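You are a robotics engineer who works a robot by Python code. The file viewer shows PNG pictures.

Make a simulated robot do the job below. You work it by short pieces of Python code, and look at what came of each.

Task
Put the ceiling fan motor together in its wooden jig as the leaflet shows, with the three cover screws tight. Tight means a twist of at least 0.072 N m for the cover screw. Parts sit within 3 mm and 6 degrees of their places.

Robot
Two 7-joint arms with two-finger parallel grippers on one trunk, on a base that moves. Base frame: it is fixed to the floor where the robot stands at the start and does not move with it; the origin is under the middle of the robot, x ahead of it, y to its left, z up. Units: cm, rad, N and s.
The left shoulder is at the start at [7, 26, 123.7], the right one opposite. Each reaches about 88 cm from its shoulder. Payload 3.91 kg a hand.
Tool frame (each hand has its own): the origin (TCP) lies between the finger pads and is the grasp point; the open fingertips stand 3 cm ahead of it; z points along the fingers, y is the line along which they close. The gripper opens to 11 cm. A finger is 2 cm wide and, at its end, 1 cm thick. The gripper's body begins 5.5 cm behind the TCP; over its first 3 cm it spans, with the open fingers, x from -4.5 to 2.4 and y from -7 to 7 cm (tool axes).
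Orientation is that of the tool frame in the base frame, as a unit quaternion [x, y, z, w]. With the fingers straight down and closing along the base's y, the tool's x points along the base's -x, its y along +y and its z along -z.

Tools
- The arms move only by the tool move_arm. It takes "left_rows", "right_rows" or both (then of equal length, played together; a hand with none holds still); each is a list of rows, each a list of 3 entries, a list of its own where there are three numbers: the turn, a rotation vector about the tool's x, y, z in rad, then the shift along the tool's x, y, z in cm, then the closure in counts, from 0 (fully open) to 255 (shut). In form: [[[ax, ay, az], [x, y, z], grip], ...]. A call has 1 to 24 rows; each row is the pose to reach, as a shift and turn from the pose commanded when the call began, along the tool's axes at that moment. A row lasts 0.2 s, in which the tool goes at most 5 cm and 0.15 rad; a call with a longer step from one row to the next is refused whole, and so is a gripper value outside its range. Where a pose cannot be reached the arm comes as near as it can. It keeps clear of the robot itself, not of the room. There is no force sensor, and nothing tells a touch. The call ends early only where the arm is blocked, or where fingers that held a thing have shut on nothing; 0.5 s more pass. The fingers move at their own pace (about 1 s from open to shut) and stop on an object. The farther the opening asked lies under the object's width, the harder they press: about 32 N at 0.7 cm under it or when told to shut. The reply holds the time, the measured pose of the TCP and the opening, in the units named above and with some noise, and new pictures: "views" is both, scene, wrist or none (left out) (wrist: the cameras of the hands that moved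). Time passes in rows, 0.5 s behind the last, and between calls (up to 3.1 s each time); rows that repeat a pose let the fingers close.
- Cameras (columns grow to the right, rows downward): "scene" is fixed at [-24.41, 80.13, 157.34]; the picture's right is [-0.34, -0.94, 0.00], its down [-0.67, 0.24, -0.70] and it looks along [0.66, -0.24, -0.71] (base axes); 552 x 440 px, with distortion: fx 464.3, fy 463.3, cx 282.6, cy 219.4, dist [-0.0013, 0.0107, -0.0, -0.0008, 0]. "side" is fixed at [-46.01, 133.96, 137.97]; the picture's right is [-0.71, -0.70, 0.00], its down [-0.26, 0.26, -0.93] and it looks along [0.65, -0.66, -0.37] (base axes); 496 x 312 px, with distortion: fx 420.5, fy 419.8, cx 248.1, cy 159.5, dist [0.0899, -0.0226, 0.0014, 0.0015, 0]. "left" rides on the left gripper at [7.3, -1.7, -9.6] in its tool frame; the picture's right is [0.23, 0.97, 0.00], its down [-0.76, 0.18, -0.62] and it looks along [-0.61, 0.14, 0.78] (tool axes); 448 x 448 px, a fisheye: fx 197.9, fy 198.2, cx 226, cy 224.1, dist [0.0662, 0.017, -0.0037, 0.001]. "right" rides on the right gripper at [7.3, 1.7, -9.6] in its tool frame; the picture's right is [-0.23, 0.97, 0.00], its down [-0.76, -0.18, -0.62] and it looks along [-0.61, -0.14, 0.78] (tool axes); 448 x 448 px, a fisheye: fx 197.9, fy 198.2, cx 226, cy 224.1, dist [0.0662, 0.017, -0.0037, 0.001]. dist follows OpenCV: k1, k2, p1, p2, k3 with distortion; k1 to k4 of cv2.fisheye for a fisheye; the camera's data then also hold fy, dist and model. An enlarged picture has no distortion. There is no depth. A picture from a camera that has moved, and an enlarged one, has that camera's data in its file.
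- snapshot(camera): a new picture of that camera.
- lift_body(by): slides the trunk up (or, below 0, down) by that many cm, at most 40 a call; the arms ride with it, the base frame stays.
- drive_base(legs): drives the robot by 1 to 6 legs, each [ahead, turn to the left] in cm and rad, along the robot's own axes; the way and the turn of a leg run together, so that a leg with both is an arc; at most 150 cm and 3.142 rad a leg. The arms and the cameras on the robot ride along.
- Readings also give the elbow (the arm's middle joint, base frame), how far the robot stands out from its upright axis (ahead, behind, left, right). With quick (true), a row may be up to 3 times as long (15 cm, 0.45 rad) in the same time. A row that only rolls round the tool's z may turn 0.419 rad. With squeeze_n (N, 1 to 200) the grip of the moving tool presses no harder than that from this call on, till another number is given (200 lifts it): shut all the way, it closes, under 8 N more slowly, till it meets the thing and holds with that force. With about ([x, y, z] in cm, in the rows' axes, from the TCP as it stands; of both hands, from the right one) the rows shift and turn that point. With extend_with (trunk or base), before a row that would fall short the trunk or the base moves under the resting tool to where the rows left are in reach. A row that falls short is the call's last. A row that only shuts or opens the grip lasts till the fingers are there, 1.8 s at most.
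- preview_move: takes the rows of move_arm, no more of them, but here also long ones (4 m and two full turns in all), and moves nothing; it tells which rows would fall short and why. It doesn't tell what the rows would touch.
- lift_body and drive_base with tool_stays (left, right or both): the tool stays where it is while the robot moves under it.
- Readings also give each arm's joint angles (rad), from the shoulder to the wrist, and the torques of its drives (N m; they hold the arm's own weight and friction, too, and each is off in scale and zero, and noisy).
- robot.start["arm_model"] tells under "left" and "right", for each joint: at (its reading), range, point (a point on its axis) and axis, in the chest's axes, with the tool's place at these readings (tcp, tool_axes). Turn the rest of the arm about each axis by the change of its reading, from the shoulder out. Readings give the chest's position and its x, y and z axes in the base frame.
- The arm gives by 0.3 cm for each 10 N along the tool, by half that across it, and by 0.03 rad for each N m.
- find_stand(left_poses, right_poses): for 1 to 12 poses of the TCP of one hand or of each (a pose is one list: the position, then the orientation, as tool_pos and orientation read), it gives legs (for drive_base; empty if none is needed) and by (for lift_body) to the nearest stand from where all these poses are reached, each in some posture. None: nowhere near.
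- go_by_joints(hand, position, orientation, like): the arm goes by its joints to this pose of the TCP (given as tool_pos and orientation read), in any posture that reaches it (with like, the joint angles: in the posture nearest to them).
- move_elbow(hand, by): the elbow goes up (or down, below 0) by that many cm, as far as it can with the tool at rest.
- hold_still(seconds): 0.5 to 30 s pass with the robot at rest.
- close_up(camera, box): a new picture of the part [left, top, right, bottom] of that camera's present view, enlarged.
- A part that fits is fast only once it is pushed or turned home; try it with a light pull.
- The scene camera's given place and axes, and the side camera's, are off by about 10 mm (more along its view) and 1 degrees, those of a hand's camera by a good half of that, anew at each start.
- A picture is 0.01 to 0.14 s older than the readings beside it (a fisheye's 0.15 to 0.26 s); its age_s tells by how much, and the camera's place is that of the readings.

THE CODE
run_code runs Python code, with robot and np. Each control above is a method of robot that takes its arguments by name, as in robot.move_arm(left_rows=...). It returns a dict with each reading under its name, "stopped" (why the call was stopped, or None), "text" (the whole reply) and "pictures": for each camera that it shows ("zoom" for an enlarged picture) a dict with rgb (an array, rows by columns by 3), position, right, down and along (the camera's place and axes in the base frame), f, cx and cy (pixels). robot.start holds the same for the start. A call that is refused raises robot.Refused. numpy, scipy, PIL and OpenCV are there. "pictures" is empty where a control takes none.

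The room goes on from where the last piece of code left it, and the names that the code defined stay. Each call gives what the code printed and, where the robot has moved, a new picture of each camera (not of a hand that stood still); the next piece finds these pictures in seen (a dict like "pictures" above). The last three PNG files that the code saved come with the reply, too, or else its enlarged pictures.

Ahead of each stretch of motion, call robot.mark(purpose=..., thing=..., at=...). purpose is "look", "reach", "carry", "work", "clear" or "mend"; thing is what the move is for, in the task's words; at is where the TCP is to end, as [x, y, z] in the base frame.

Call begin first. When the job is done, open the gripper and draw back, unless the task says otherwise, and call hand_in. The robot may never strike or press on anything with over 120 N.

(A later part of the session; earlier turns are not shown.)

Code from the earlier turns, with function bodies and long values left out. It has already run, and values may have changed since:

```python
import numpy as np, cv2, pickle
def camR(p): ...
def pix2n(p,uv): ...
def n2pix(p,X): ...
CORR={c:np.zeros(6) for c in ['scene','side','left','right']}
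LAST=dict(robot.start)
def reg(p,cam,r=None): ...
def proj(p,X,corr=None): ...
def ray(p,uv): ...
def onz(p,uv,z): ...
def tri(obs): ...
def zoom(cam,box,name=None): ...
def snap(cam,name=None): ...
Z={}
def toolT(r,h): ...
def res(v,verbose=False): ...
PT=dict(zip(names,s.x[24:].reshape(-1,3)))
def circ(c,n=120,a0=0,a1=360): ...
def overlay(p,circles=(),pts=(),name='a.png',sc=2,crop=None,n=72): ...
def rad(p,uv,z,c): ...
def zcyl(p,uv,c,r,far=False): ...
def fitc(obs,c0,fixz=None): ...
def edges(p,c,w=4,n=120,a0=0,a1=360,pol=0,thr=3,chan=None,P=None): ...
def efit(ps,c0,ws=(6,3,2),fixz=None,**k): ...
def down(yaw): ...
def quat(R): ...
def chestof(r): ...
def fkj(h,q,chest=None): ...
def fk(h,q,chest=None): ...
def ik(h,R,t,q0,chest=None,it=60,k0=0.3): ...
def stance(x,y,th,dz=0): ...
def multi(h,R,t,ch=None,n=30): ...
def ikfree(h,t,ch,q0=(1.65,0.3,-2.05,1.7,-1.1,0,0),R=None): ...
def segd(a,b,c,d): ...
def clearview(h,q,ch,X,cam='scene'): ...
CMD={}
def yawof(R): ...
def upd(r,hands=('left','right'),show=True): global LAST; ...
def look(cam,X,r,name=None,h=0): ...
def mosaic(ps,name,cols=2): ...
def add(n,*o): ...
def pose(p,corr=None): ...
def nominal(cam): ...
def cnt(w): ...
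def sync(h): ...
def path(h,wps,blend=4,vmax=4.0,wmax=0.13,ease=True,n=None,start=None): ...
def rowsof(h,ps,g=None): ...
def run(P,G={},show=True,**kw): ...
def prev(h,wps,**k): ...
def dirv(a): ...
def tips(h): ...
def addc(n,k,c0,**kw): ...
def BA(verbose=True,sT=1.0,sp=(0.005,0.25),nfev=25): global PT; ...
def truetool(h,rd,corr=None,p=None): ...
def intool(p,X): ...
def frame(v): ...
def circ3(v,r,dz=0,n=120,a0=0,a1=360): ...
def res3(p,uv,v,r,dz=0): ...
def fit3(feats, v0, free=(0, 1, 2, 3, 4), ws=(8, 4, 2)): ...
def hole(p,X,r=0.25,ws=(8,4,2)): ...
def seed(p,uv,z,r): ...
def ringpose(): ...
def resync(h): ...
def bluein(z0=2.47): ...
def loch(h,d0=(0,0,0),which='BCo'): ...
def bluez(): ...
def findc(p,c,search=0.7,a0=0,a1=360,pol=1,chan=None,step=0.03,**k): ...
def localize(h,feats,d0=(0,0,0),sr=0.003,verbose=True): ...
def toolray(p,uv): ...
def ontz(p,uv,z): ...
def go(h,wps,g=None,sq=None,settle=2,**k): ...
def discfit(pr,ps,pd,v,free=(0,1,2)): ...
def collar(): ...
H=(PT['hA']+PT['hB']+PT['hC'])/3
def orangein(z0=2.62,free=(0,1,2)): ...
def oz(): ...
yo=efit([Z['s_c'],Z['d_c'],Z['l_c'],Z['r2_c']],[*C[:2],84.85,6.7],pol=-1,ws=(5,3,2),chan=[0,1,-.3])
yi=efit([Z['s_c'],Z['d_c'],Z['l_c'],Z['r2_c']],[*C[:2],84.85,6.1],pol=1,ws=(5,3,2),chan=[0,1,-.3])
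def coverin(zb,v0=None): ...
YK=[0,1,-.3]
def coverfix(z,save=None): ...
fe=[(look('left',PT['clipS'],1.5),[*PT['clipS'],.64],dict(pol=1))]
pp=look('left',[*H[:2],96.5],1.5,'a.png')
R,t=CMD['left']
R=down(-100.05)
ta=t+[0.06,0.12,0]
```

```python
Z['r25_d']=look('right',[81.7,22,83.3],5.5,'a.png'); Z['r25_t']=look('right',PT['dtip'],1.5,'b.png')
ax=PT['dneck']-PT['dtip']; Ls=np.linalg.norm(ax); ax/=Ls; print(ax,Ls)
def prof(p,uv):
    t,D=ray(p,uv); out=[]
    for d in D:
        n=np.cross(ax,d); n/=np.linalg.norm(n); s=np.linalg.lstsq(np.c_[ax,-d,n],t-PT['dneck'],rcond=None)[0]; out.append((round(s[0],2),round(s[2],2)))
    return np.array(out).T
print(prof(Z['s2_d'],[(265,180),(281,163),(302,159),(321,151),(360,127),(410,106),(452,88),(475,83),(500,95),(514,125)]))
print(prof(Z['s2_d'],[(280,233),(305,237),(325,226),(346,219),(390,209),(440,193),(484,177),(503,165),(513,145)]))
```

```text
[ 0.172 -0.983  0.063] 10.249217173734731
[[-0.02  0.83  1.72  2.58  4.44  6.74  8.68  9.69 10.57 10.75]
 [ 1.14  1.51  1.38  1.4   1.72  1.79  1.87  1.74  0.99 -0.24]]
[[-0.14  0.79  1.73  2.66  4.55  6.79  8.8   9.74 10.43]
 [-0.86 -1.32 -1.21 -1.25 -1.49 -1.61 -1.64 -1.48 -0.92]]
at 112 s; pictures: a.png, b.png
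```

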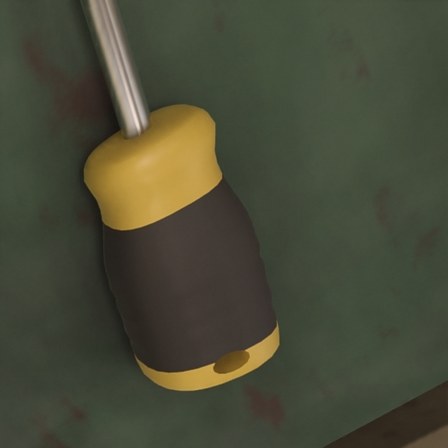

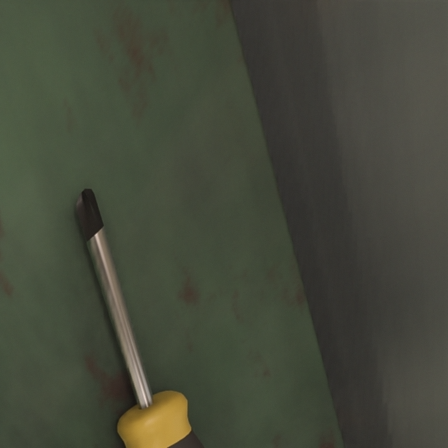

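```python
ch=chestof(LAST)
def horiz(az,up=1,dip=0):
    z=dirv(az)*np.cos(np.radians(dip))+np.array([0,0,-np.sin(np.radians(dip))]); x=np.array([0,0,up*1.]); x-=z*(x@z); x/=np.linalg.norm(x); return np.c_[x,np.cross(z,x),z]
def sim(h,ps,q0):
    q=np.array(q0); out=[]
    for R_,t_ in ps:
        o=ik(h,R_,t_,q,ch,it=10); q=o[0]; out.append(o)
    return out
for yaw,up in((-260,1),(-80,-1)):
  q0=ikfree('right',[81.1,25.5,85.3],ch,R=down(yaw),q0=(1.55,.7,-2.05,1.3,-1.1,0,1.2 if up==1 else -2))[0]
  for az in(80,100,120):
    ps=path('right',[(None,[78,27,100]),(horiz(az,up),[35,60,108])],start=(down(yaw),np.array([81.1,25.5,85.3])))
    o=sim('right',ps,q0); print(yaw,az,len(ps),q0,o[-1][0],'maxerr',round(max(x[1] for x in o),2),'minmargin',round(min(x[2] for x in o),2),'elbow',fk('right',o[-1][0],ch)[2][3],'tipmin',min((t_+R_@[-up*12.2,0,2])[2] for R_,t_ in ps[5:]).round(1))
for yaw in(-80,-260): print(ikfree('left',[35,62,114],ch,R=down(yaw)))
```

```text
-260 80 28 [ 1.529  0.727 -2.001  1.169 -1.133  0.145  1.116] [ 1.628 -0.401 -2.566  1.696 -1.466 -0.747  2.611] maxerr 63.51 minmargin 0.0 elbow [ 44.274  37.043 123.16 ] tipmin 94.9
-260 100 29 [ 1.529  0.727 -2.001  1.169 -1.133  0.145  1.116] [ 0.216 -0.401 -0.057  1.933 -1.012 -0.787  3.002] maxerr 15.98 minmargin 0.0 elbow [28.866 18.828 90.508] tipmin 95.2
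-260 120 28 [ 1.529  0.727 -2.001  1.169 -1.133  0.145  1.116] [ 0.47  -0.401  0.127  1.707 -1.466 -0.592  3.002] maxerr 19.33 minmargin 0.0 elbow [34.841 24.348 93.997] tipmin 94.9
-80 80 28 [ 1.529  0.727 -2.     1.169 -1.134  0.144 -2.025] [ 1.63  -0.401 -2.566  1.698 -1.466 -0.745 -0.531] maxerr 63.49 minmargin 0.0 elbow [ 44.274  37.044 123.22 ] tipmin 94.9
-80 100 29 [ 1.529  0.727 -2.     1.169 -1.134  0.144 -2.025] [ 0.896 -0.401 -2.566  0.735 -1.466 -1.129 -0.206] maxerr 88.77 minmargin 0.0 elbow [ 37.928  30.38  100.44 ] tipmin 95.2
-80 120 28 [ 1.529  0.727 -2.     1.169 -1.134  0.144 -2.025] [ 0.859  0.273 -1.083  1.833 -0.308 -0.198  0.967] maxerr 0.0 minmargin 0.22 elbow [ 58.019  16.819 100.612] tipmin 94.9
(array([ 2.253,  0.249, -2.133,  1.704, -1.117,  0.605,  0.77 ]), np.float64(3.552713678800501e-14), np.float64(0.3492325141247228))
(array([ 2.256,  0.247, -2.137,  1.704, -1.112,  0.606, -2.369]), np.float64(2.2469334198890888e-14), np.float64(0.3541343463098101))
at 112 s; pictures: none, as the robot has not moved
```

```python
q0=ikfree('right',[81.1,25.5,85.3],ch,R=down(-80),q0=(1.55,.7,-2.05,1.3,-1.1,0,-2))[0]
for tg,az in(([31,42,104],150),([31,42,104],135),([31,42,104],165),([36,52,108],140)):
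    ps=path('right',[(None,[79,27,93]),(horiz(az+50,-1,60),[55,33,104]),(horiz(az,-1),tg),(None,[52,22,104])],start=(down(-80),np.array([81.1,25.5,85.3])),blend=.1)
    o=sim('right',ps,q0); k=np.argmin([np.linalg.norm(p_[1]-tg) for p_ in ps]); print(tg,az,len(ps),o[k][0],o[-1][0],'maxerr',round(max(x[1] for x in o),2),'minmargin',round(min(x[2] for x in o),2),'elbow',fk('right',o[k][0],ch)[2][3],fk('right',o[-1][0],ch)[2][3])
for t in([26,74,110],[22,70,110],[20,64,112],[26,74,105],[29,43.2,112]):
    o=ikfree('left',t,ch,R=down(-100)); print(t,o[0],round(o[2],2),[[float(clearview('left',o[0],ch,X,c)) for X in(PT['hA'],PT['hB'],PT['hC'])] for c in('scene','side')])
```

```text
[31, 42, 104] 150 32 [ 0.957  0.623 -1.381  2.09  -0.307  0.319  1.005] [ 0.831  1.285 -1.237  2.    -0.388  1.059  0.841] maxerr 0.0 minmargin 0.22 elbow [ 65.235   6.935 105.546] [ 65.525 -15.801 115.475]
[31, 42, 104] 135 34 [ 0.863  0.661 -1.397  2.24  -0.147 -0.019  0.961] [ 0.669  1.398 -1.23   2.131 -0.065  0.825  0.955] maxerr 0.0 minmargin 0.22 elbow [ 64.438   4.301 103.57 ] [ 63.7   -19.594 117.089]
[31, 42, 104] 165 31 [ 1.013  0.531 -1.364  1.925 -0.461  0.614  0.971] [ 1.085  1.142 -1.397  1.861 -0.77   1.254  0.569] maxerr 0.0 minmargin 0.22 elbow [ 64.686  10.783 106.249] [ 67.958  -9.847 115.634]
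[36, 52, 108] 140 35 [ 1.03   0.516 -1.29   1.902 -0.276  0.253  1.116] [ 0.682  1.361 -1.18   2.087 -0.179  0.907  0.929] maxerr 0.0 minmargin 0.23 elbow [ 64.774  11.522 106.85 ] [ 64.142 -18.606 116.259]
[26, 74, 110] [ 2.193  0.521 -2.245  1.668 -1.188  0.495  0.077] 0.28 [[10.8, 11.1, 7.4], [30.3, 26.4, 23.6]]
[22, 70, 110] [ 2.249  0.623 -2.205  1.927 -1.194  0.433  0.228] 0.27 [[9.0, 8.9, 5.9], [27.7, 26.1, 22.0]]
[20, 64, 112] [ 2.328  0.641 -2.131  2.158 -1.186  0.452  0.452] 0.28 [[9.8, 9.9, 7.0], [29.0, 29.9, 24.7]]
[26, 74, 105] [ 2.076  0.548 -2.205  1.685 -1.172  0.384  0.093] 0.29 [[8.6, 8.3, 4.7], [26.7, 21.9, 19.4]]
[29, 43.2, 112] [ 2.267  0.146 -1.805  2.252 -1.024  0.453  1.166] 0.26 [[19.6, 22.8, 17.1], [37.2, 41.2, 34.1]]
at 112 s; pictures: none, as the robot has not moved
```

```python
robot.mark(purpose='work',thing='top cover',at=[38.4,46.8,91])
R,t=CMD['left']
r=run({'left':[(R,t+[0,0,d]) for d in(-.45,.1,.1)]},{'left':[255,255,cnt(6.5)]},show=False)
robot.mark(purpose='clear',thing='top cover',at=[28,74,111])
r=go('left',[(None,t+[0,0,3]),(None,t+5*dirv(82)+[0,0,7]),(None,[28,74,111])],blend=2,settle=0)
v=coverfix(87.57,'a.png')
Z['s26']=look('scene',[*H[:2],86],11)
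for n in('sc1','sc2','sc3','cap'): Z['r26_'+n]=look('right',PT[n],1)
mosaic([Z['r26_'+n] for n in('sc1','sc2','sc3','cap')],'b.png');print([(n,proj(Z['r26_'+n],PT[n])[0]) for n in('sc1','sc2','sc3','cap')])
```

```text
["left joints allow a turn about the tool's z of: [4.014, -2.269]"]
t=115.3 left pos [ 27.81  74.14 110.85] yaw -99.8 zaxis [-0.003 -0.003 -1.   ] open 6.46 q [ 2.161  0.49  -2.178  1.592 -1.257  0.508  0.04 ] tau [20.64 -3.36  6.05 -3.23 -0.08 -0.15  0.15] err [-0.19  0.14 -0.15] [-0.003  0.003  0.004]
["left joints allow a turn about the tool's z of: [3.142, -2.967]"]
cover [38.399 46.783 87.571  0.     0.002] off [0.014 0.035] [(97, 0.09), (97, 0.13), (95, 0.06), (91, 0.04)]
A hole offset [ 0.016 -0.012] tangential 0.016688662739534142 turn deg 0.2544621638772052
B hole offset [-0.012  0.037] tangential 0.017911597753549516 turn deg 0.14998658638357243
[('sc1', array([205.211, 231.158])), ('sc2', array([199.33 , 224.504])), ('sc3', array([198.878, 222.434])), ('cap', array([237.377, 233.455]))]
at 115 s; pictures: scene, left, side, a.png, b.png
```

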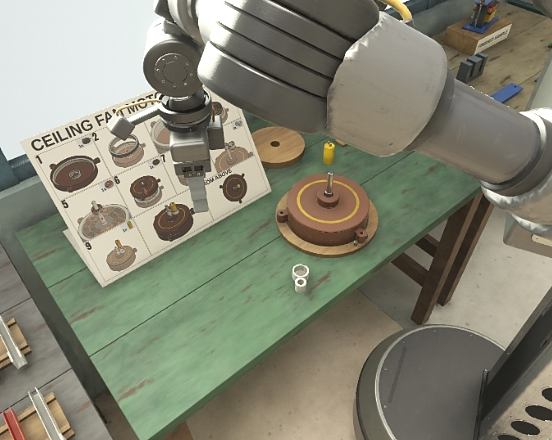

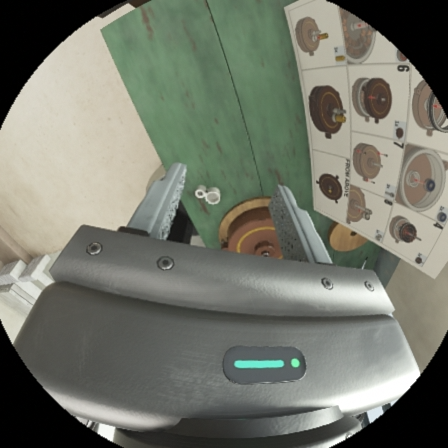

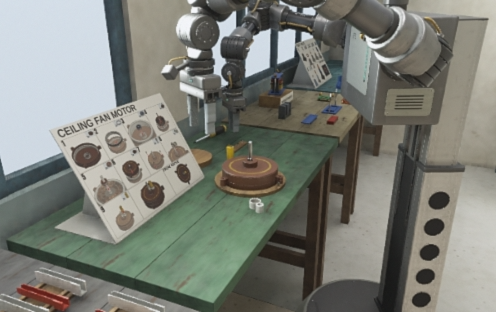

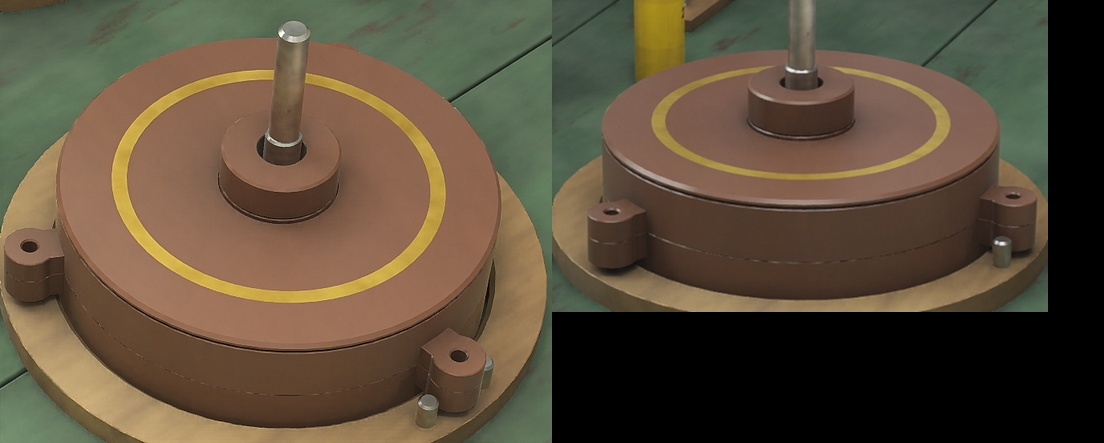

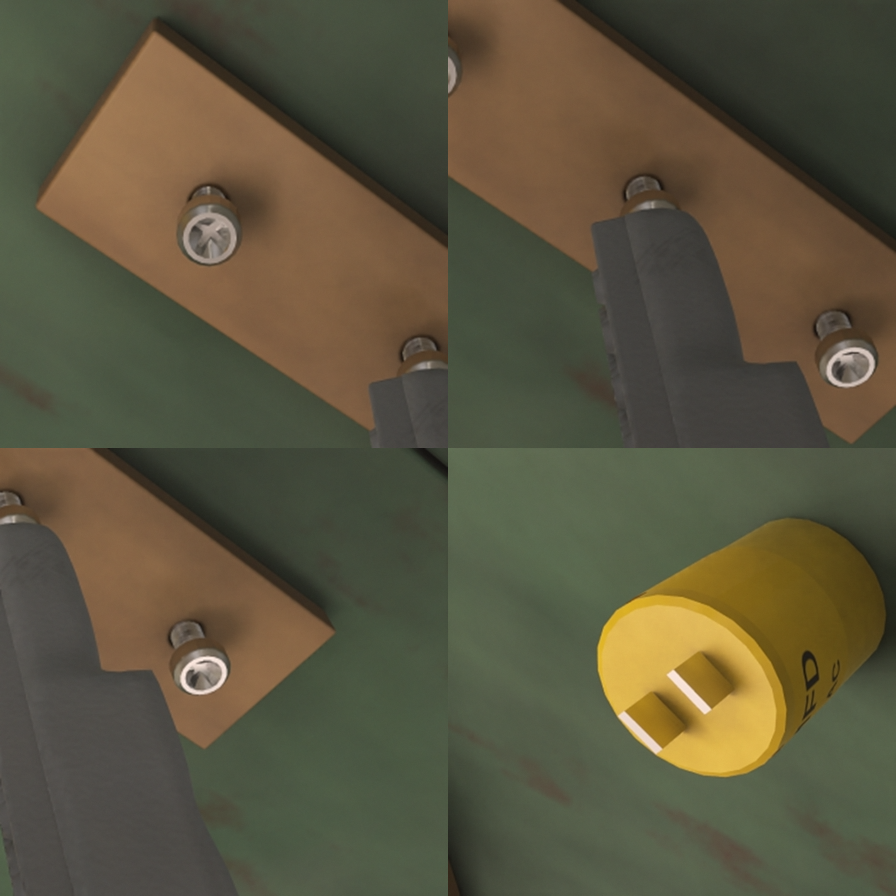

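```python
add('sc1',('r26_sc1',(209.5,239.5)));add('sc3',('r26_sc3',(204,227.5)));add('cap',('r26_cap',(238.5,240)))
Z['r26_t']=look('right',PT['dtip'],1.5);Z['r26_d']=look('right',[81.7,22,83.3],5.5)
mosaic([Z['r26_t'],Z['r26_d']],'a.png');print(proj(Z['r26_t'],[PT['dtip'],PT['dblack']]),proj(Z['r26_d'],PT['dneck']))
BA(False,nfev=20); H=(PT['hA']+PT['hB']+PT['hC'])/3
p=Z['r26_sc1']; print(PT['sc1'],intool(p,PT['sc1']),CORR[('right',LAST['clock'])],truetool('right',LAST,p=p)[1],CMD['right'][1],H)
print('r',rad(p,[(184,239),(235,239)],PT['sc1'][2],PT['sc1']),rad(p,[(177,234),(242,234)],PT['sc1'][2]-.1,PT['sc1']),'under',zcyl(p,[(209,195)],PT['sc1'],.52),'rack',zcyl(p,[(207,186)],PT['sc1'],.25),rad(p,[(191,197),(224,197)],82.7,PT['sc1']))
p=Z['r26_cap']; B=onz(p,[(222,225),(261,265),(172,266),(212,303)],PT['cap'][2]+.75); print(B,B.mean(0),PT['cap']); d=B[1]-B[0]+B[3]-B[2]; e=B[0]+B[1]-B[2]-B[3]; print(np.degrees(np.arctan2(d[1],d[0])),np.degrees(np.arctan2(e[1],e[0])))
```

```text
[[ 80.863 195.285]
 [ 93.259 239.166]] [[130.57 132.79]]
cost 125.05329007741986
[62.522 31.138 83.827] [ 0.233 -0.122  9.219] [-0.001 -0.002 -0.001 -0.046  0.069 -0.115] [62.527 30.855 93.046] [62.492 31.155 93.   ] [38.392 46.733 84.73 ]
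r [0.348 0.351] [0.445 0.45 ] under [83.576] rack [82.53] [0.291 0.271]
[[57.016 38.681 87.727]
 [57.01  38.057 87.727]
 [56.006 38.707 87.727]
 [56.024 38.088 87.727]] [56.514 38.383 87.727] [56.564 38.455 86.977]
-89.46420096065728 -1.6433312790684718
at 115 s; pictures: a.png
```

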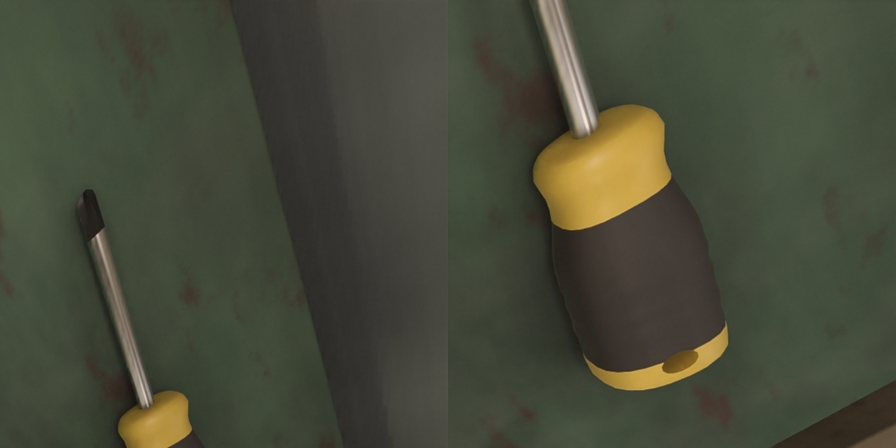

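```python
add('dtip',('r26_t',(86,190)));add('dblack',('r26_t',(96,235)));add('dneck',('r26_d',(136,129)))
robot.mark(purpose='reach',thing='cover screw 1',at=[62.5,31.15,86.45])
R,t=CMD['right']; ts=t+R@np.array([0.15,-0.1,9.219-2.62])
r=go('right',[(None,ts)],g=cnt(2.2),vmax=2.5)
def screwlook(name='a.png',z0=2.62):
    R,t=toolT(LAST,'right'); p=look('right',t+R@[0,0,z0+.7],1.2); R,t=truetool('right',LAST,p=p)
    c=findc(p,[*(t+R@[0,0,z0]),.35],pol=-1,search=.5,step=.015); c,q=efit([p],c,ws=(4,2),pol=-1,fixz=c[2],n=40); print('head',c,q,intool(p,c))
    overlay(p,[c],name=name,n=24); return p,intool(p,c)
p,X=screwlook()
```

```text
t=116.8 right pos [62.29 31.31 86.53] yaw -110.2 zaxis [ 0.003  0.002 -1.   ] open 2.16 q [ 1.688  0.567 -2.189  1.82  -1.009 -0.038 -0.768] tau [20.67 -0.12  8.46  0.93 -0.06  0.01  0.12] err [-0.159 -0.021  0.129] [ 0.002 -0.003 -0.004]
["right joints allow a turn about the tool's z of: [3.84, -2.269]"]
head [62.386 31.118 83.951  0.366] [(38, 0.001)] [0.041 0.109 2.62 ]
at 117 s; pictures: scene, right, side, a.png
```

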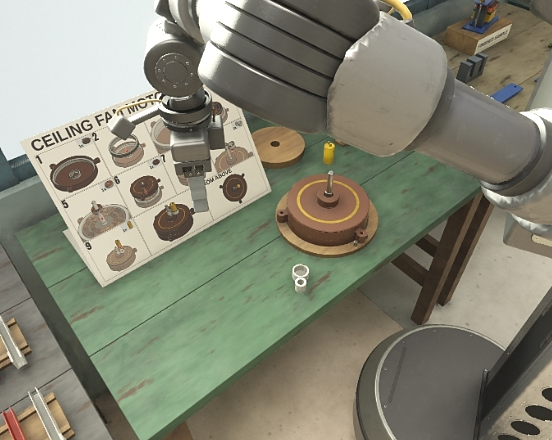

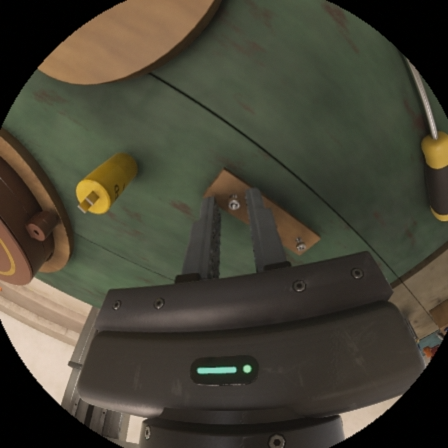

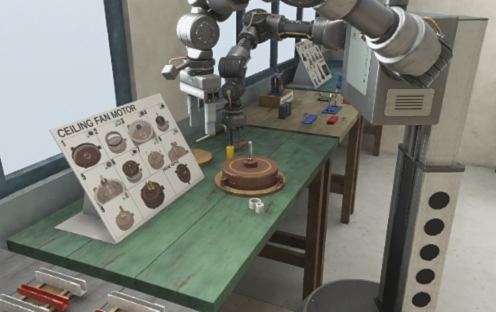

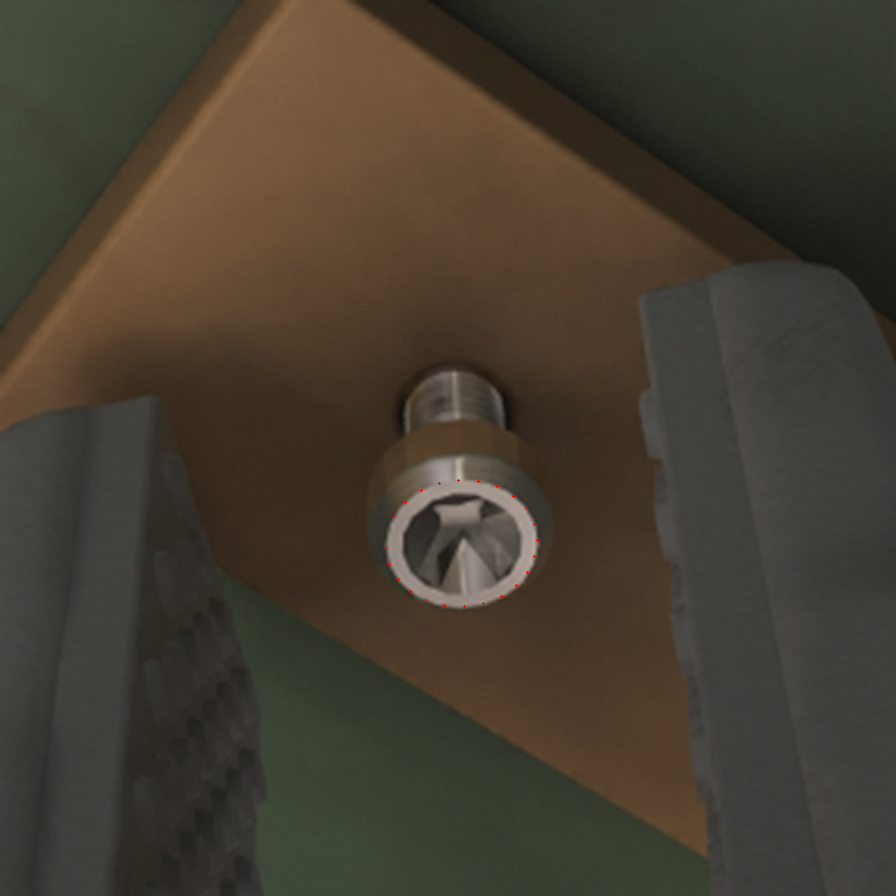

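```python
LUG={n:np.r_[PT['h'+n][:2]+[0.01,0.02],85.70] for n in 'ABC'}; AZ={n:np.degrees(np.arctan2(*(PT['h'+n]-H)[1::-1])) for n in 'ABC'}; print(LUG,AZ)
R,t=CMD['right']; ts=t+R@np.array([0.0,0.12,0.12]); TS1=ts.copy()
r=run({'right':[(R,ts)]*3},{'right':[cnt(1.7),cnt(1.7),255]})
robot.mark(purpose='carry',thing='cover screw 1',at=[float(LUG['B'][0]),float(LUG['B'][1]),89.3])
ps=[(R,ts+[0,0,z]) for z in(.4,1.1)]
L=LUG['B']+0.25*dirv(AZ['B'])
ps+=path('right',[(None,ts+[0,0,8]),(down(AZ['B']-180),[L[0],L[1],94.5]),(None,[L[0],L[1],90.8])],vmax=3.5,blend=2.5,start=ps[-1])
r=run({'right':ps+[ps[-1]]*2})
p,X=screwlook(); Z['r27']=p; Z['s27']=look('scene',LUG['B'],2);Z['d27']=look('side',LUG['B'],2); mosaic([Z['s27'],Z['d27']],'b.png')
```

```text
{'A': array([29.021, 43.201, 85.7  ]), 'B': array([39.992, 56.671, 85.7  ]), 'C': array([46.193, 40.388, 85.7  ])} {'A': np.float64(-159.25785574468358), 'B': np.float64(80.89125745096015), 'C': np.float64(-39.247742952962774)}
t=117.7 right pos [62.44 31.32 86.41] yaw -110.2 zaxis [ 0.003 -0.    -1.   ] open 0.82 q [ 1.686  0.569 -2.19   1.813 -1.007 -0.035 -0.777] tau [19.92 -0.86  8.5   0.59  0.03 -0.06  0.07] err [-0.122  0.03   0.129] [-0.    -0.003 -0.004]
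["right joints allow a turn about the tool's z of: [3.84, -2.269]"]
t=121.6 right pos [40.08 56.78 90.77] yaw -99.2 zaxis [ 0.  0. -1.] open 0.82 q [ 1.681 -0.278 -2.075  1.164 -1.112  0.3   -0.684] tau [21.67  2.13  8.05 -1.05 -0.09 -0.01  0.05] err [ 0.048 -0.138 -0.03 ] [ 0.     0.    -0.002]
["right joints allow a turn about the tool's z of: [3.84, -2.618]"]
head [40.096 56.652 88.254  0.368] [(33, 0.004)] [-0.046  0.004  2.62 ]
at 122 s; pictures: scene, right, side, a.png, b.png
```

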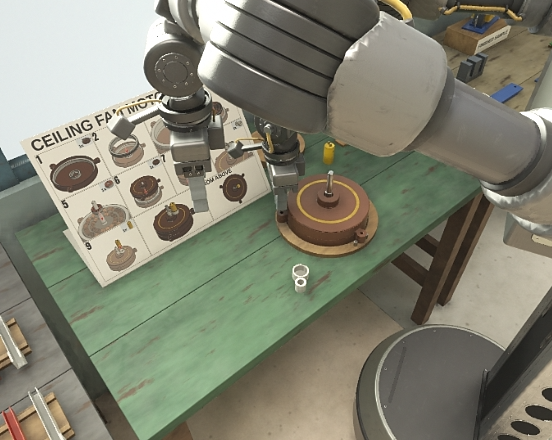

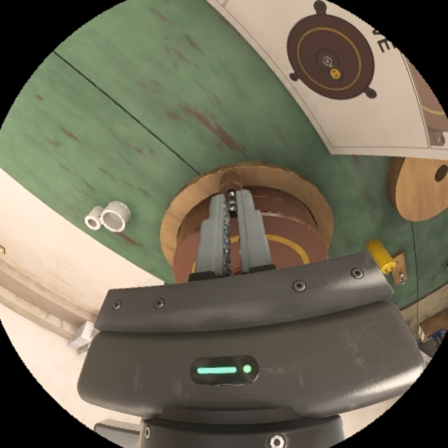

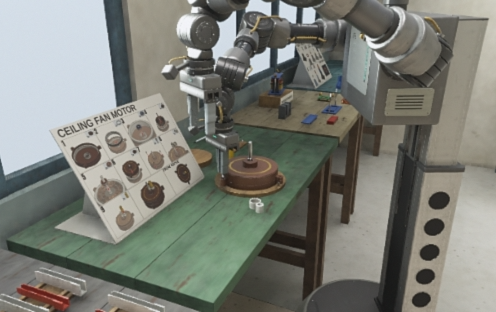

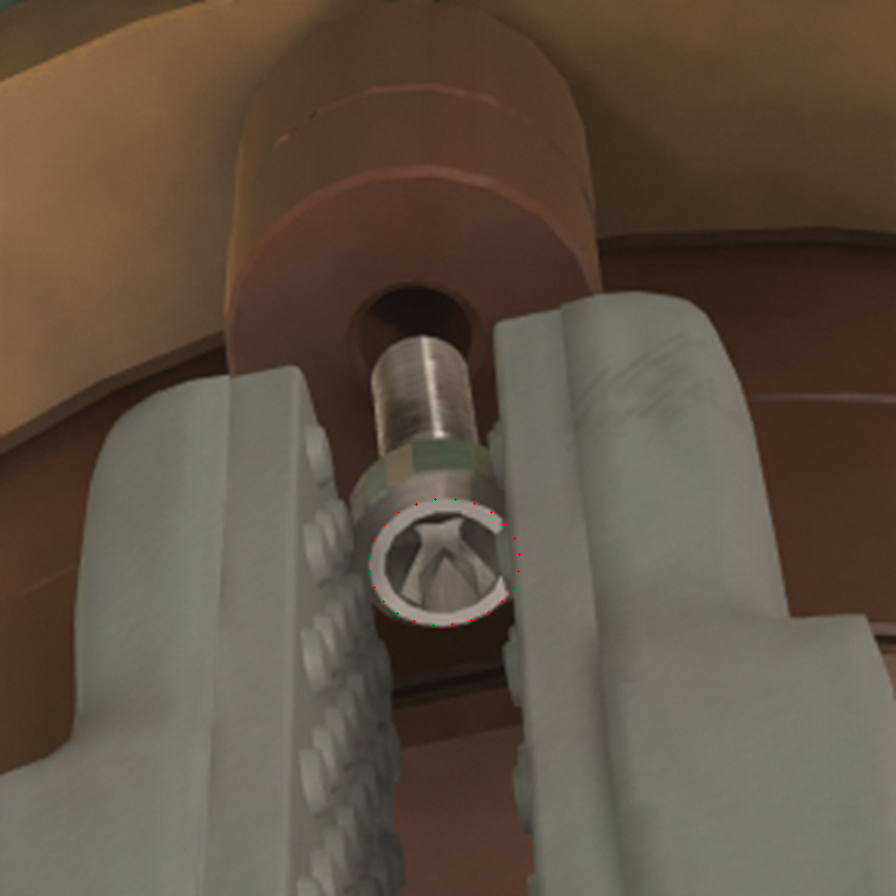

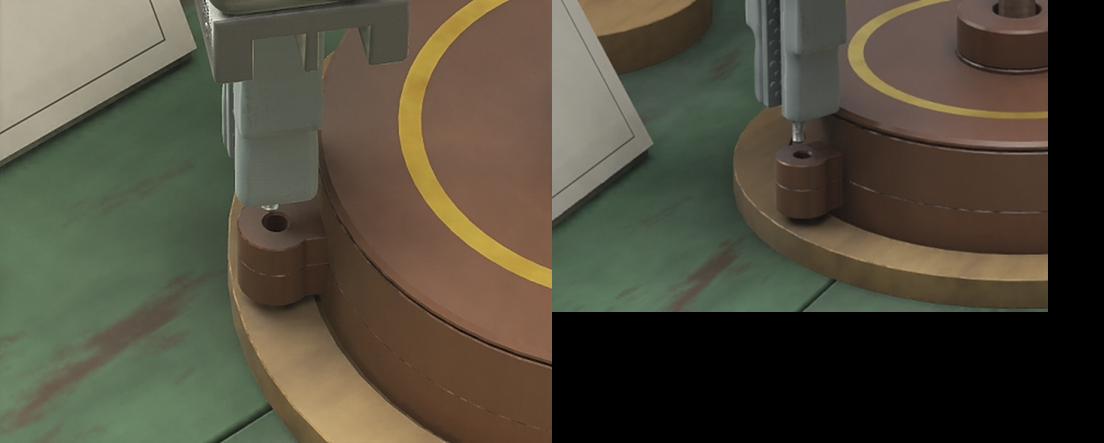

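```python
def pin(p,uv,X):
    # shift this hand pose so that X shows at uv
    key=(p['cam'],p['read']['clock']); CORR.setdefault(key,np.zeros(6)); CORR[key][3:]+=X-onz(p,uv,X[2])[0]
p=Z['r27']; pin(p,(207.8,169.3),LUG['B'])
o1=proj(Z['s27'],LUG['B'])[0]-(274,221); o2=proj(Z['d27'],LUG['B'])[0]-(251,154.5); print(o1,o2)
X,e=tri([(p,(210.3,189.8)),(Z['s27'],o1+(269.5,206)),(Z['d27'],o2+(245.5,141))]); print(X-LUG['B'],e,intool(p,X),intool(p,LUG['B']),ontz(p,(210.3,189.8),4.42))
```

```text
[1.852 0.391] [-0.646  0.408]
[0.065 0.124 0.587] [0.051034226586299934, 0.031145983527993425, 0.06458146114564206] [-0.089 -0.077  4.587] [-0.221 -0.121  5.174] [[-0.051 -0.072  4.42 ]]
at 122 s; pictures: none, as the robot has not moved
```

```python
R,t=CMD['right']; ta=t+R@np.array([-0.16,-0.045,0])
r=run({'right':[(R,ta-[0,0,x]) for x in(.15,.4,.7,1.1,1.55,1.55)]})
p,X=screwlook(); mosaic([look('scene',LUG['B'],2),look('side',LUG['B'],2)],'b.png')
```

```text
t=122.9 right pos [39.95 56.5  89.43] yaw -99.2 zaxis [ 0.002  0.001 -1.   ] open 0.82 q [ 1.655 -0.279 -2.086  1.164 -1.1    0.278 -0.681] tau [20.93  0.8   7.85 -0.93  0.02  0.05  0.01] err [-0.012 -0.267  0.18 ] [ 0.001 -0.002 -0.002]
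["right joints allow a turn about the tool's z of: [3.84, -2.094]"]
head [40.042 56.346 86.879  0.368] [(33, 0.004)] [-0.045  0.004  2.62 ]
at 123 s; pictures: scene, right, side, a.png, b.png
```

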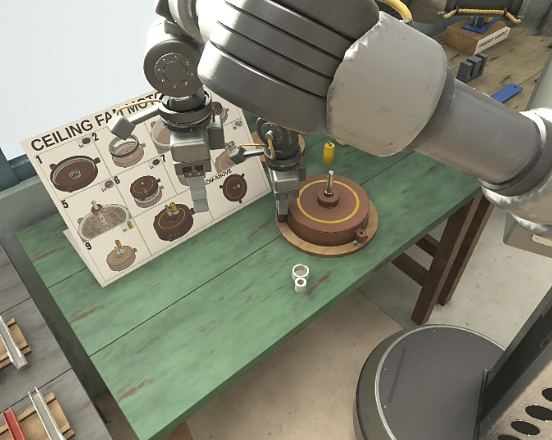

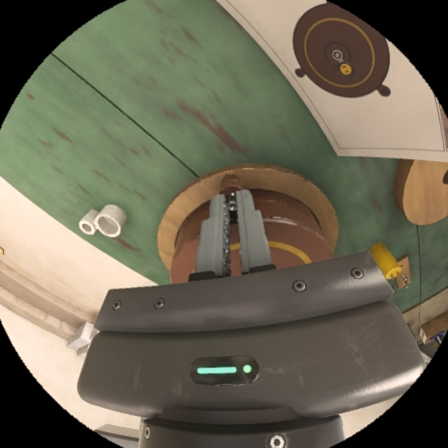

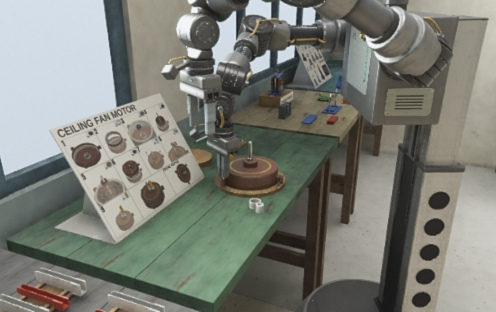

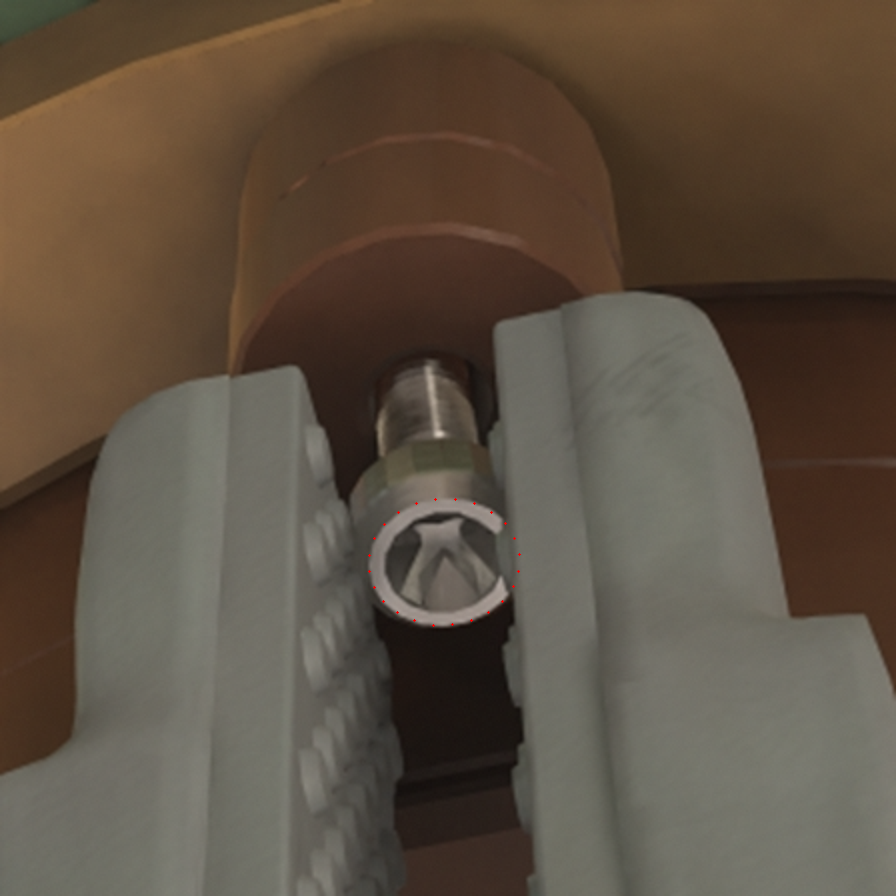

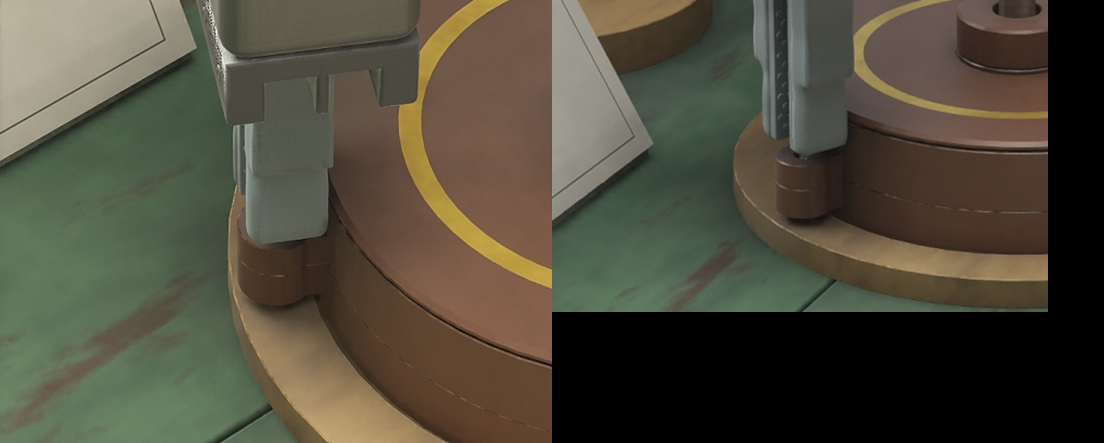

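```python
R,t=CMD['right']; ta=t+R@np.array([0.03,0,0.3])
r=run({'right':[(R,ta)]*3},{'right':[255,255,cnt(2.0)]})
p,X=screwlook('c.png')
robot.mark(purpose='reach',thing='cover screw 2',at=[63.95,27.4,86.45])
ts=TS1+PT['sc2']-PT['sc1']
r=go('right',[(None,ta+.6*dirv(AZ['B'])+[0,0,6]),(down(-99),ts+[0,0,8]),(None,ts)],blend=2.5)
p,X=screwlook(); mosaic([look('scene',LUG['B'],2),look('side',LUG['B'],2)],'b.png')
```

```text
t=123.8 right pos [40.08 56.59 89.05] yaw -99.2 zaxis [ 0.003 -0.    -1.   ] open 2.01 q [ 1.648 -0.284 -2.093  1.15  -1.098  0.279 -0.688] tau [21.2   0.8   7.51 -1.42  0.04 -0.03  0.06] err [ 0.113 -0.206  0.1  ] [-0.    -0.003 -0.002]
["right joints allow a turn about the tool's z of: [3.84, -2.618]"]
head [39.987 56.46  86.383  0.367] [(40, 0.001)] [-0.016  0.002  2.62 ]
t=127.4 right pos [64.24 27.44 86.42] yaw -98.8 zaxis [ 0.002  0.001 -1.   ] open 2.01 q [ 1.677  0.686 -2.171  1.859 -1.033 -0.068 -1.047] tau [19.59 -0.13  8.41  0.92  0.08 -0.14  0.18] err [ 0.264 -0.104  0.139] [ 0.001 -0.002  0.004]
["right joints allow a turn about the tool's z of: [4.014, -1.92]"]
head [63.735 27.286 83.935  0.368] [(40, 0.001)] [-0.151 -0.451  2.62 ]
at 127 s; pictures: scene, right, side, c.png, a.png, b.png
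```

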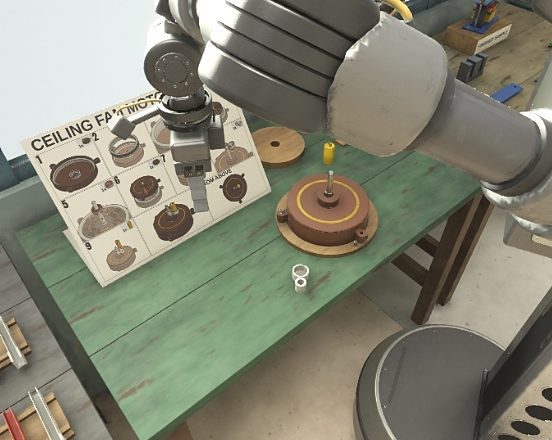

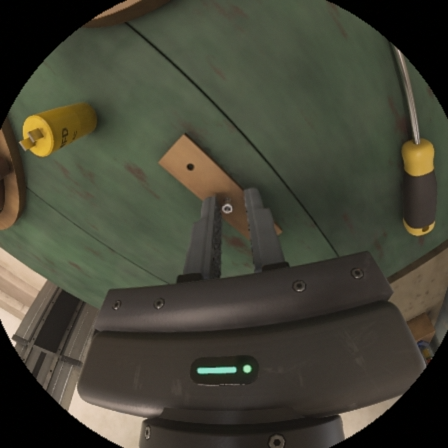

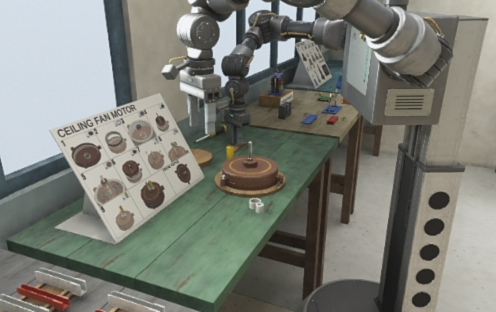

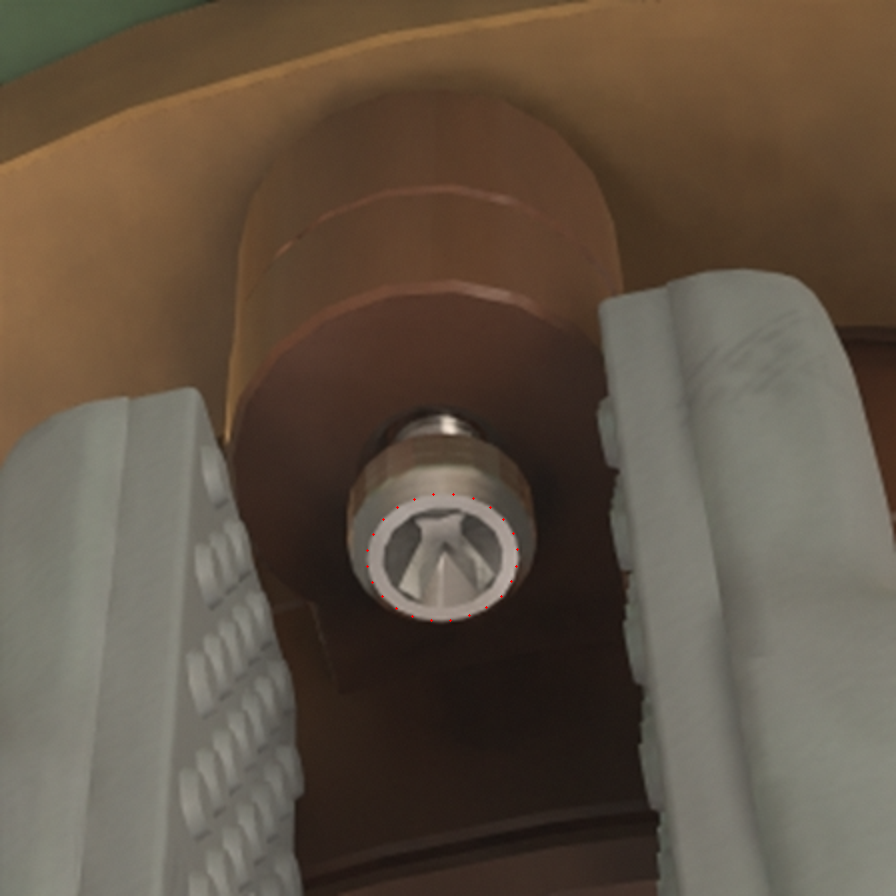

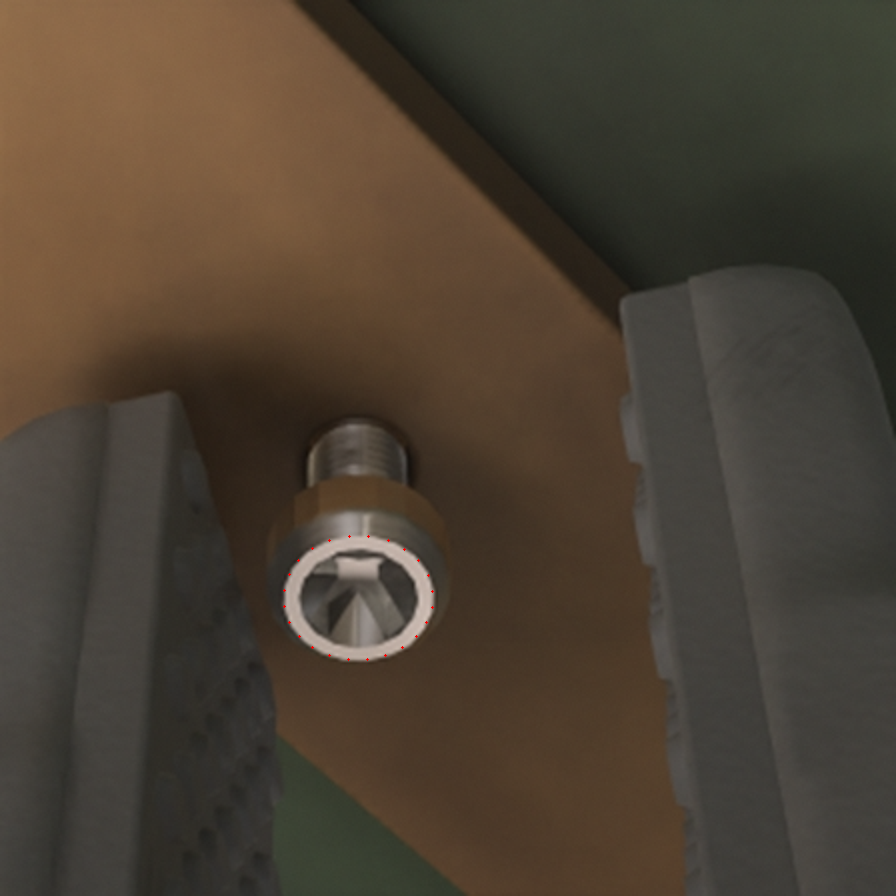

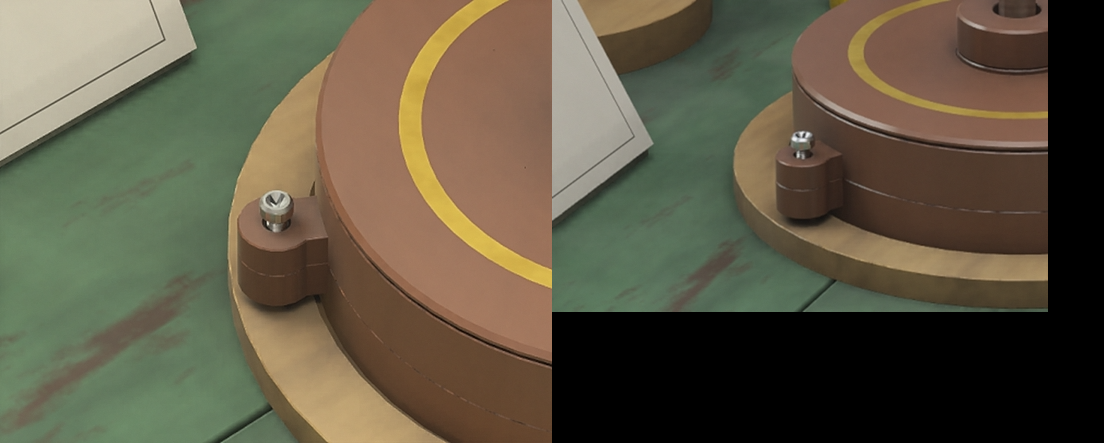

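```python
def pickscrew(X,lug,name,via):
    for i in range(2):
        if abs(X[1])<0.1: break
        R,t=CMD['right']; ts=t+R@np.array([np.clip(X[0]+.05,-.3,.3)*.8,X[1]*.85,0])
        run({'right':[(R,ts)]*2},{'right':cnt(2.0)}); p,X=screwlook()
    R,t=CMD['right']; ts=t+R@np.array([0,X[1]*.8,0])
    run({'right':[(R,ts)]*2},{'right':[cnt(1.7),255]})
    if not 0.7<LAST['right_opening']<1.0: return
    robot.mark(purpose='carry',thing=name,at=[float(LUG[lug][0]),float(LUG[lug][1]),89.1])
    ps=[(R,ts+[0,0,z]) for z in(.4,1.1)]
    L=LUG[lug]+0.2*dirv(AZ[lug])+[0,.15,0]
    ps+=path('right',[(None,ts+[0,0,8])]+via+[(down(AZ[lug]-180),[L[0],L[1],94.5]),(None,[L[0],L[1],90.8])],vmax=3.5,wmax=.14,blend=2.5,start=ps[-1])
    run({'right':ps+[ps[-1]]*2})
    return screwlook()
p,X=pickscrew(X,'C','cover screw 2',[(down(-165),[53,31,94.5])]); Z['r28']=p
```

```text
t=127.9 right pos [63.85 27.45 86.35] yaw -98.8 zaxis [ 0.     0.006 -1.   ] open 2.01 q [ 1.676  0.684 -2.169  1.878 -1.035 -0.079 -1.03 ] tau [18.67 -1.08  9.09  0.7  -0.07 -0.12  0.07] err [ 0.265 -0.074  0.069] [ 0.006 -0.     0.004]
["right joints allow a turn about the tool's z of: [4.014, -1.92]"]
head [63.576 27.294 83.685  0.368] [(40, 0.001)] [-0.019 -0.033  2.62 ]
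t=128.7 right pos [63.82 27.48 86.34] yaw -98.8 zaxis [ 0.002  0.004 -1.   ] open 0.83 q [ 1.674  0.682 -2.168  1.878 -1.037 -0.079 -1.028] tau [18.54 -1.23  8.93  0.52  0.    0.05  0.08] err [ 0.261 -0.048  0.059] [ 0.004 -0.002  0.004]
["right joints allow a turn about the tool's z of: [4.014, -1.92]"]
t=133.7 right pos [46.42 40.12 90.81] yaw 140.8 zaxis [ 0.001  0.002 -1.   ] open 0.83 q [ 1.686  0.195 -1.99   1.906 -1.159 -0.021  1.602] tau [20.45  1.37  9.2   0.67 -0.12  0.05  0.08] err [ 0.072 -0.292  0.01 ] [ 0.002 -0.001  0.002]
["right joints allow a turn about the tool's z of: [1.396, -4.712]"]
head [46.329 40.042 88.081  0.366] [(35, 0.007)] [-0.031 -0.033  2.62 ]
at 134 s; pictures: scene, right, side, a.png
```

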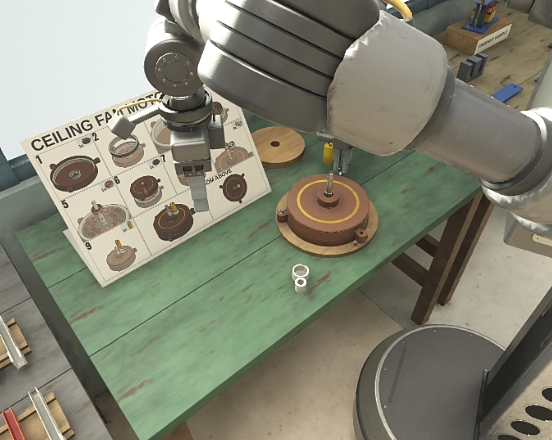

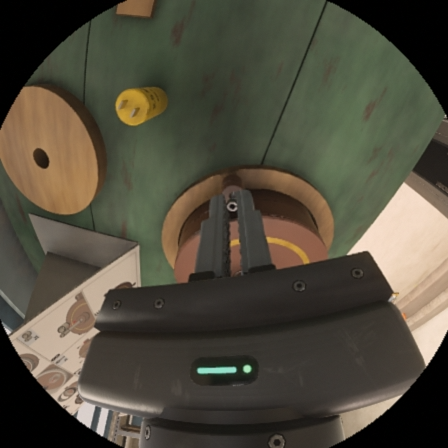

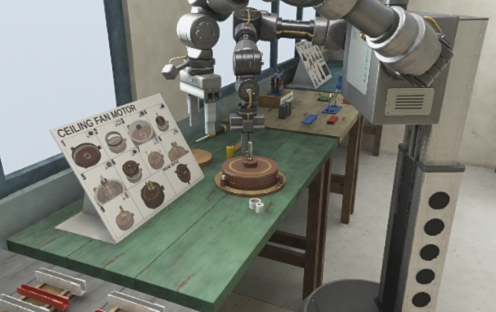

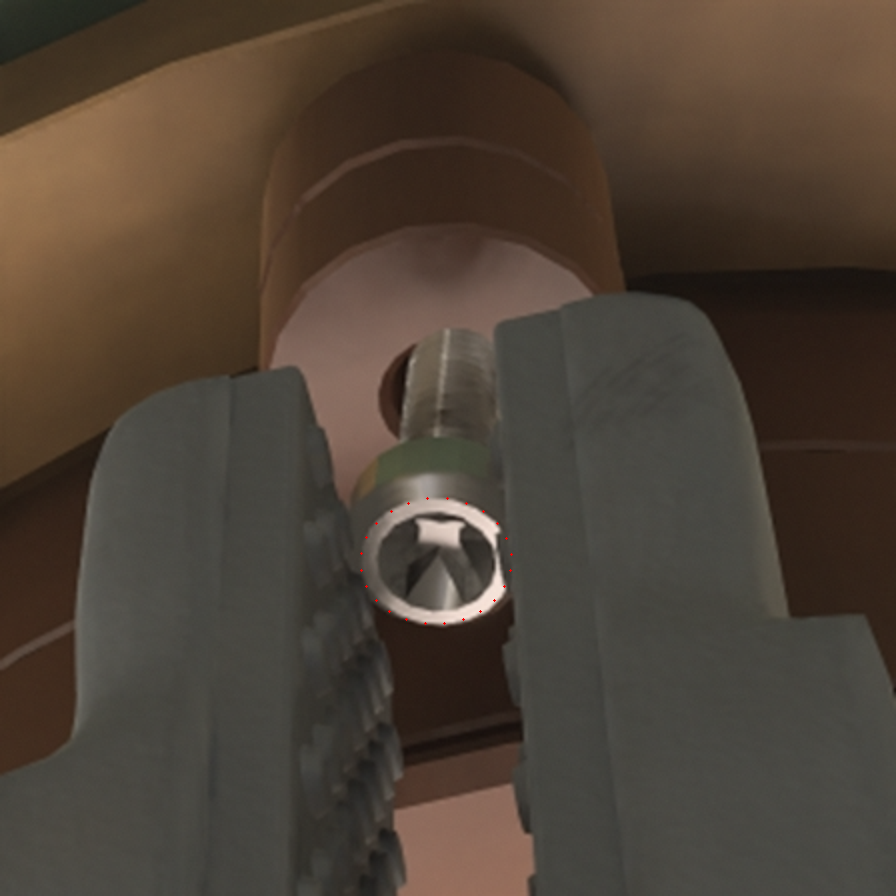

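```python
p=Z['r28']; hz=LAST['right_tool_pos'][2]+.05-85.7
hh=ontz(p,(223.3,196.8),hz)[0]; tp_=ontz(p,(227.3,185.3),4.5)[0]; print(hh,tp_)
R,t=CMD['right']; d=hh-tp_; ta=t+R@np.array([d[0]*.85,d[1]*.85,0])
r=run({'right':[(R,ta-[0,0,x]) for x in(.25,.5,.5)]})
p,X=screwlook()
```

```text
[-0.596 -0.027  5.16 ] [-0.086  0.108  4.5  ]
t=134.8 right pos [46.27 40.62 90.21] yaw 140.8 zaxis [ 0.001  0.002 -1.   ] open 0.83 q [ 1.676  0.182 -1.991  1.885 -1.155 -0.024  1.599] tau [19.65  0.67  9.14  0.92 -0.07 -0.05  0.01] err [ 0.185 -0.155 -0.09 ] [ 0.002 -0.001  0.002]
["right joints allow a turn about the tool's z of: [1.396, -4.712]"]
head [46.056 40.725 87.669  0.366] [(35, 0.007)] [-0.031 -0.033  2.62 ]
at 135 s; pictures: scene, right, side, a.png
```

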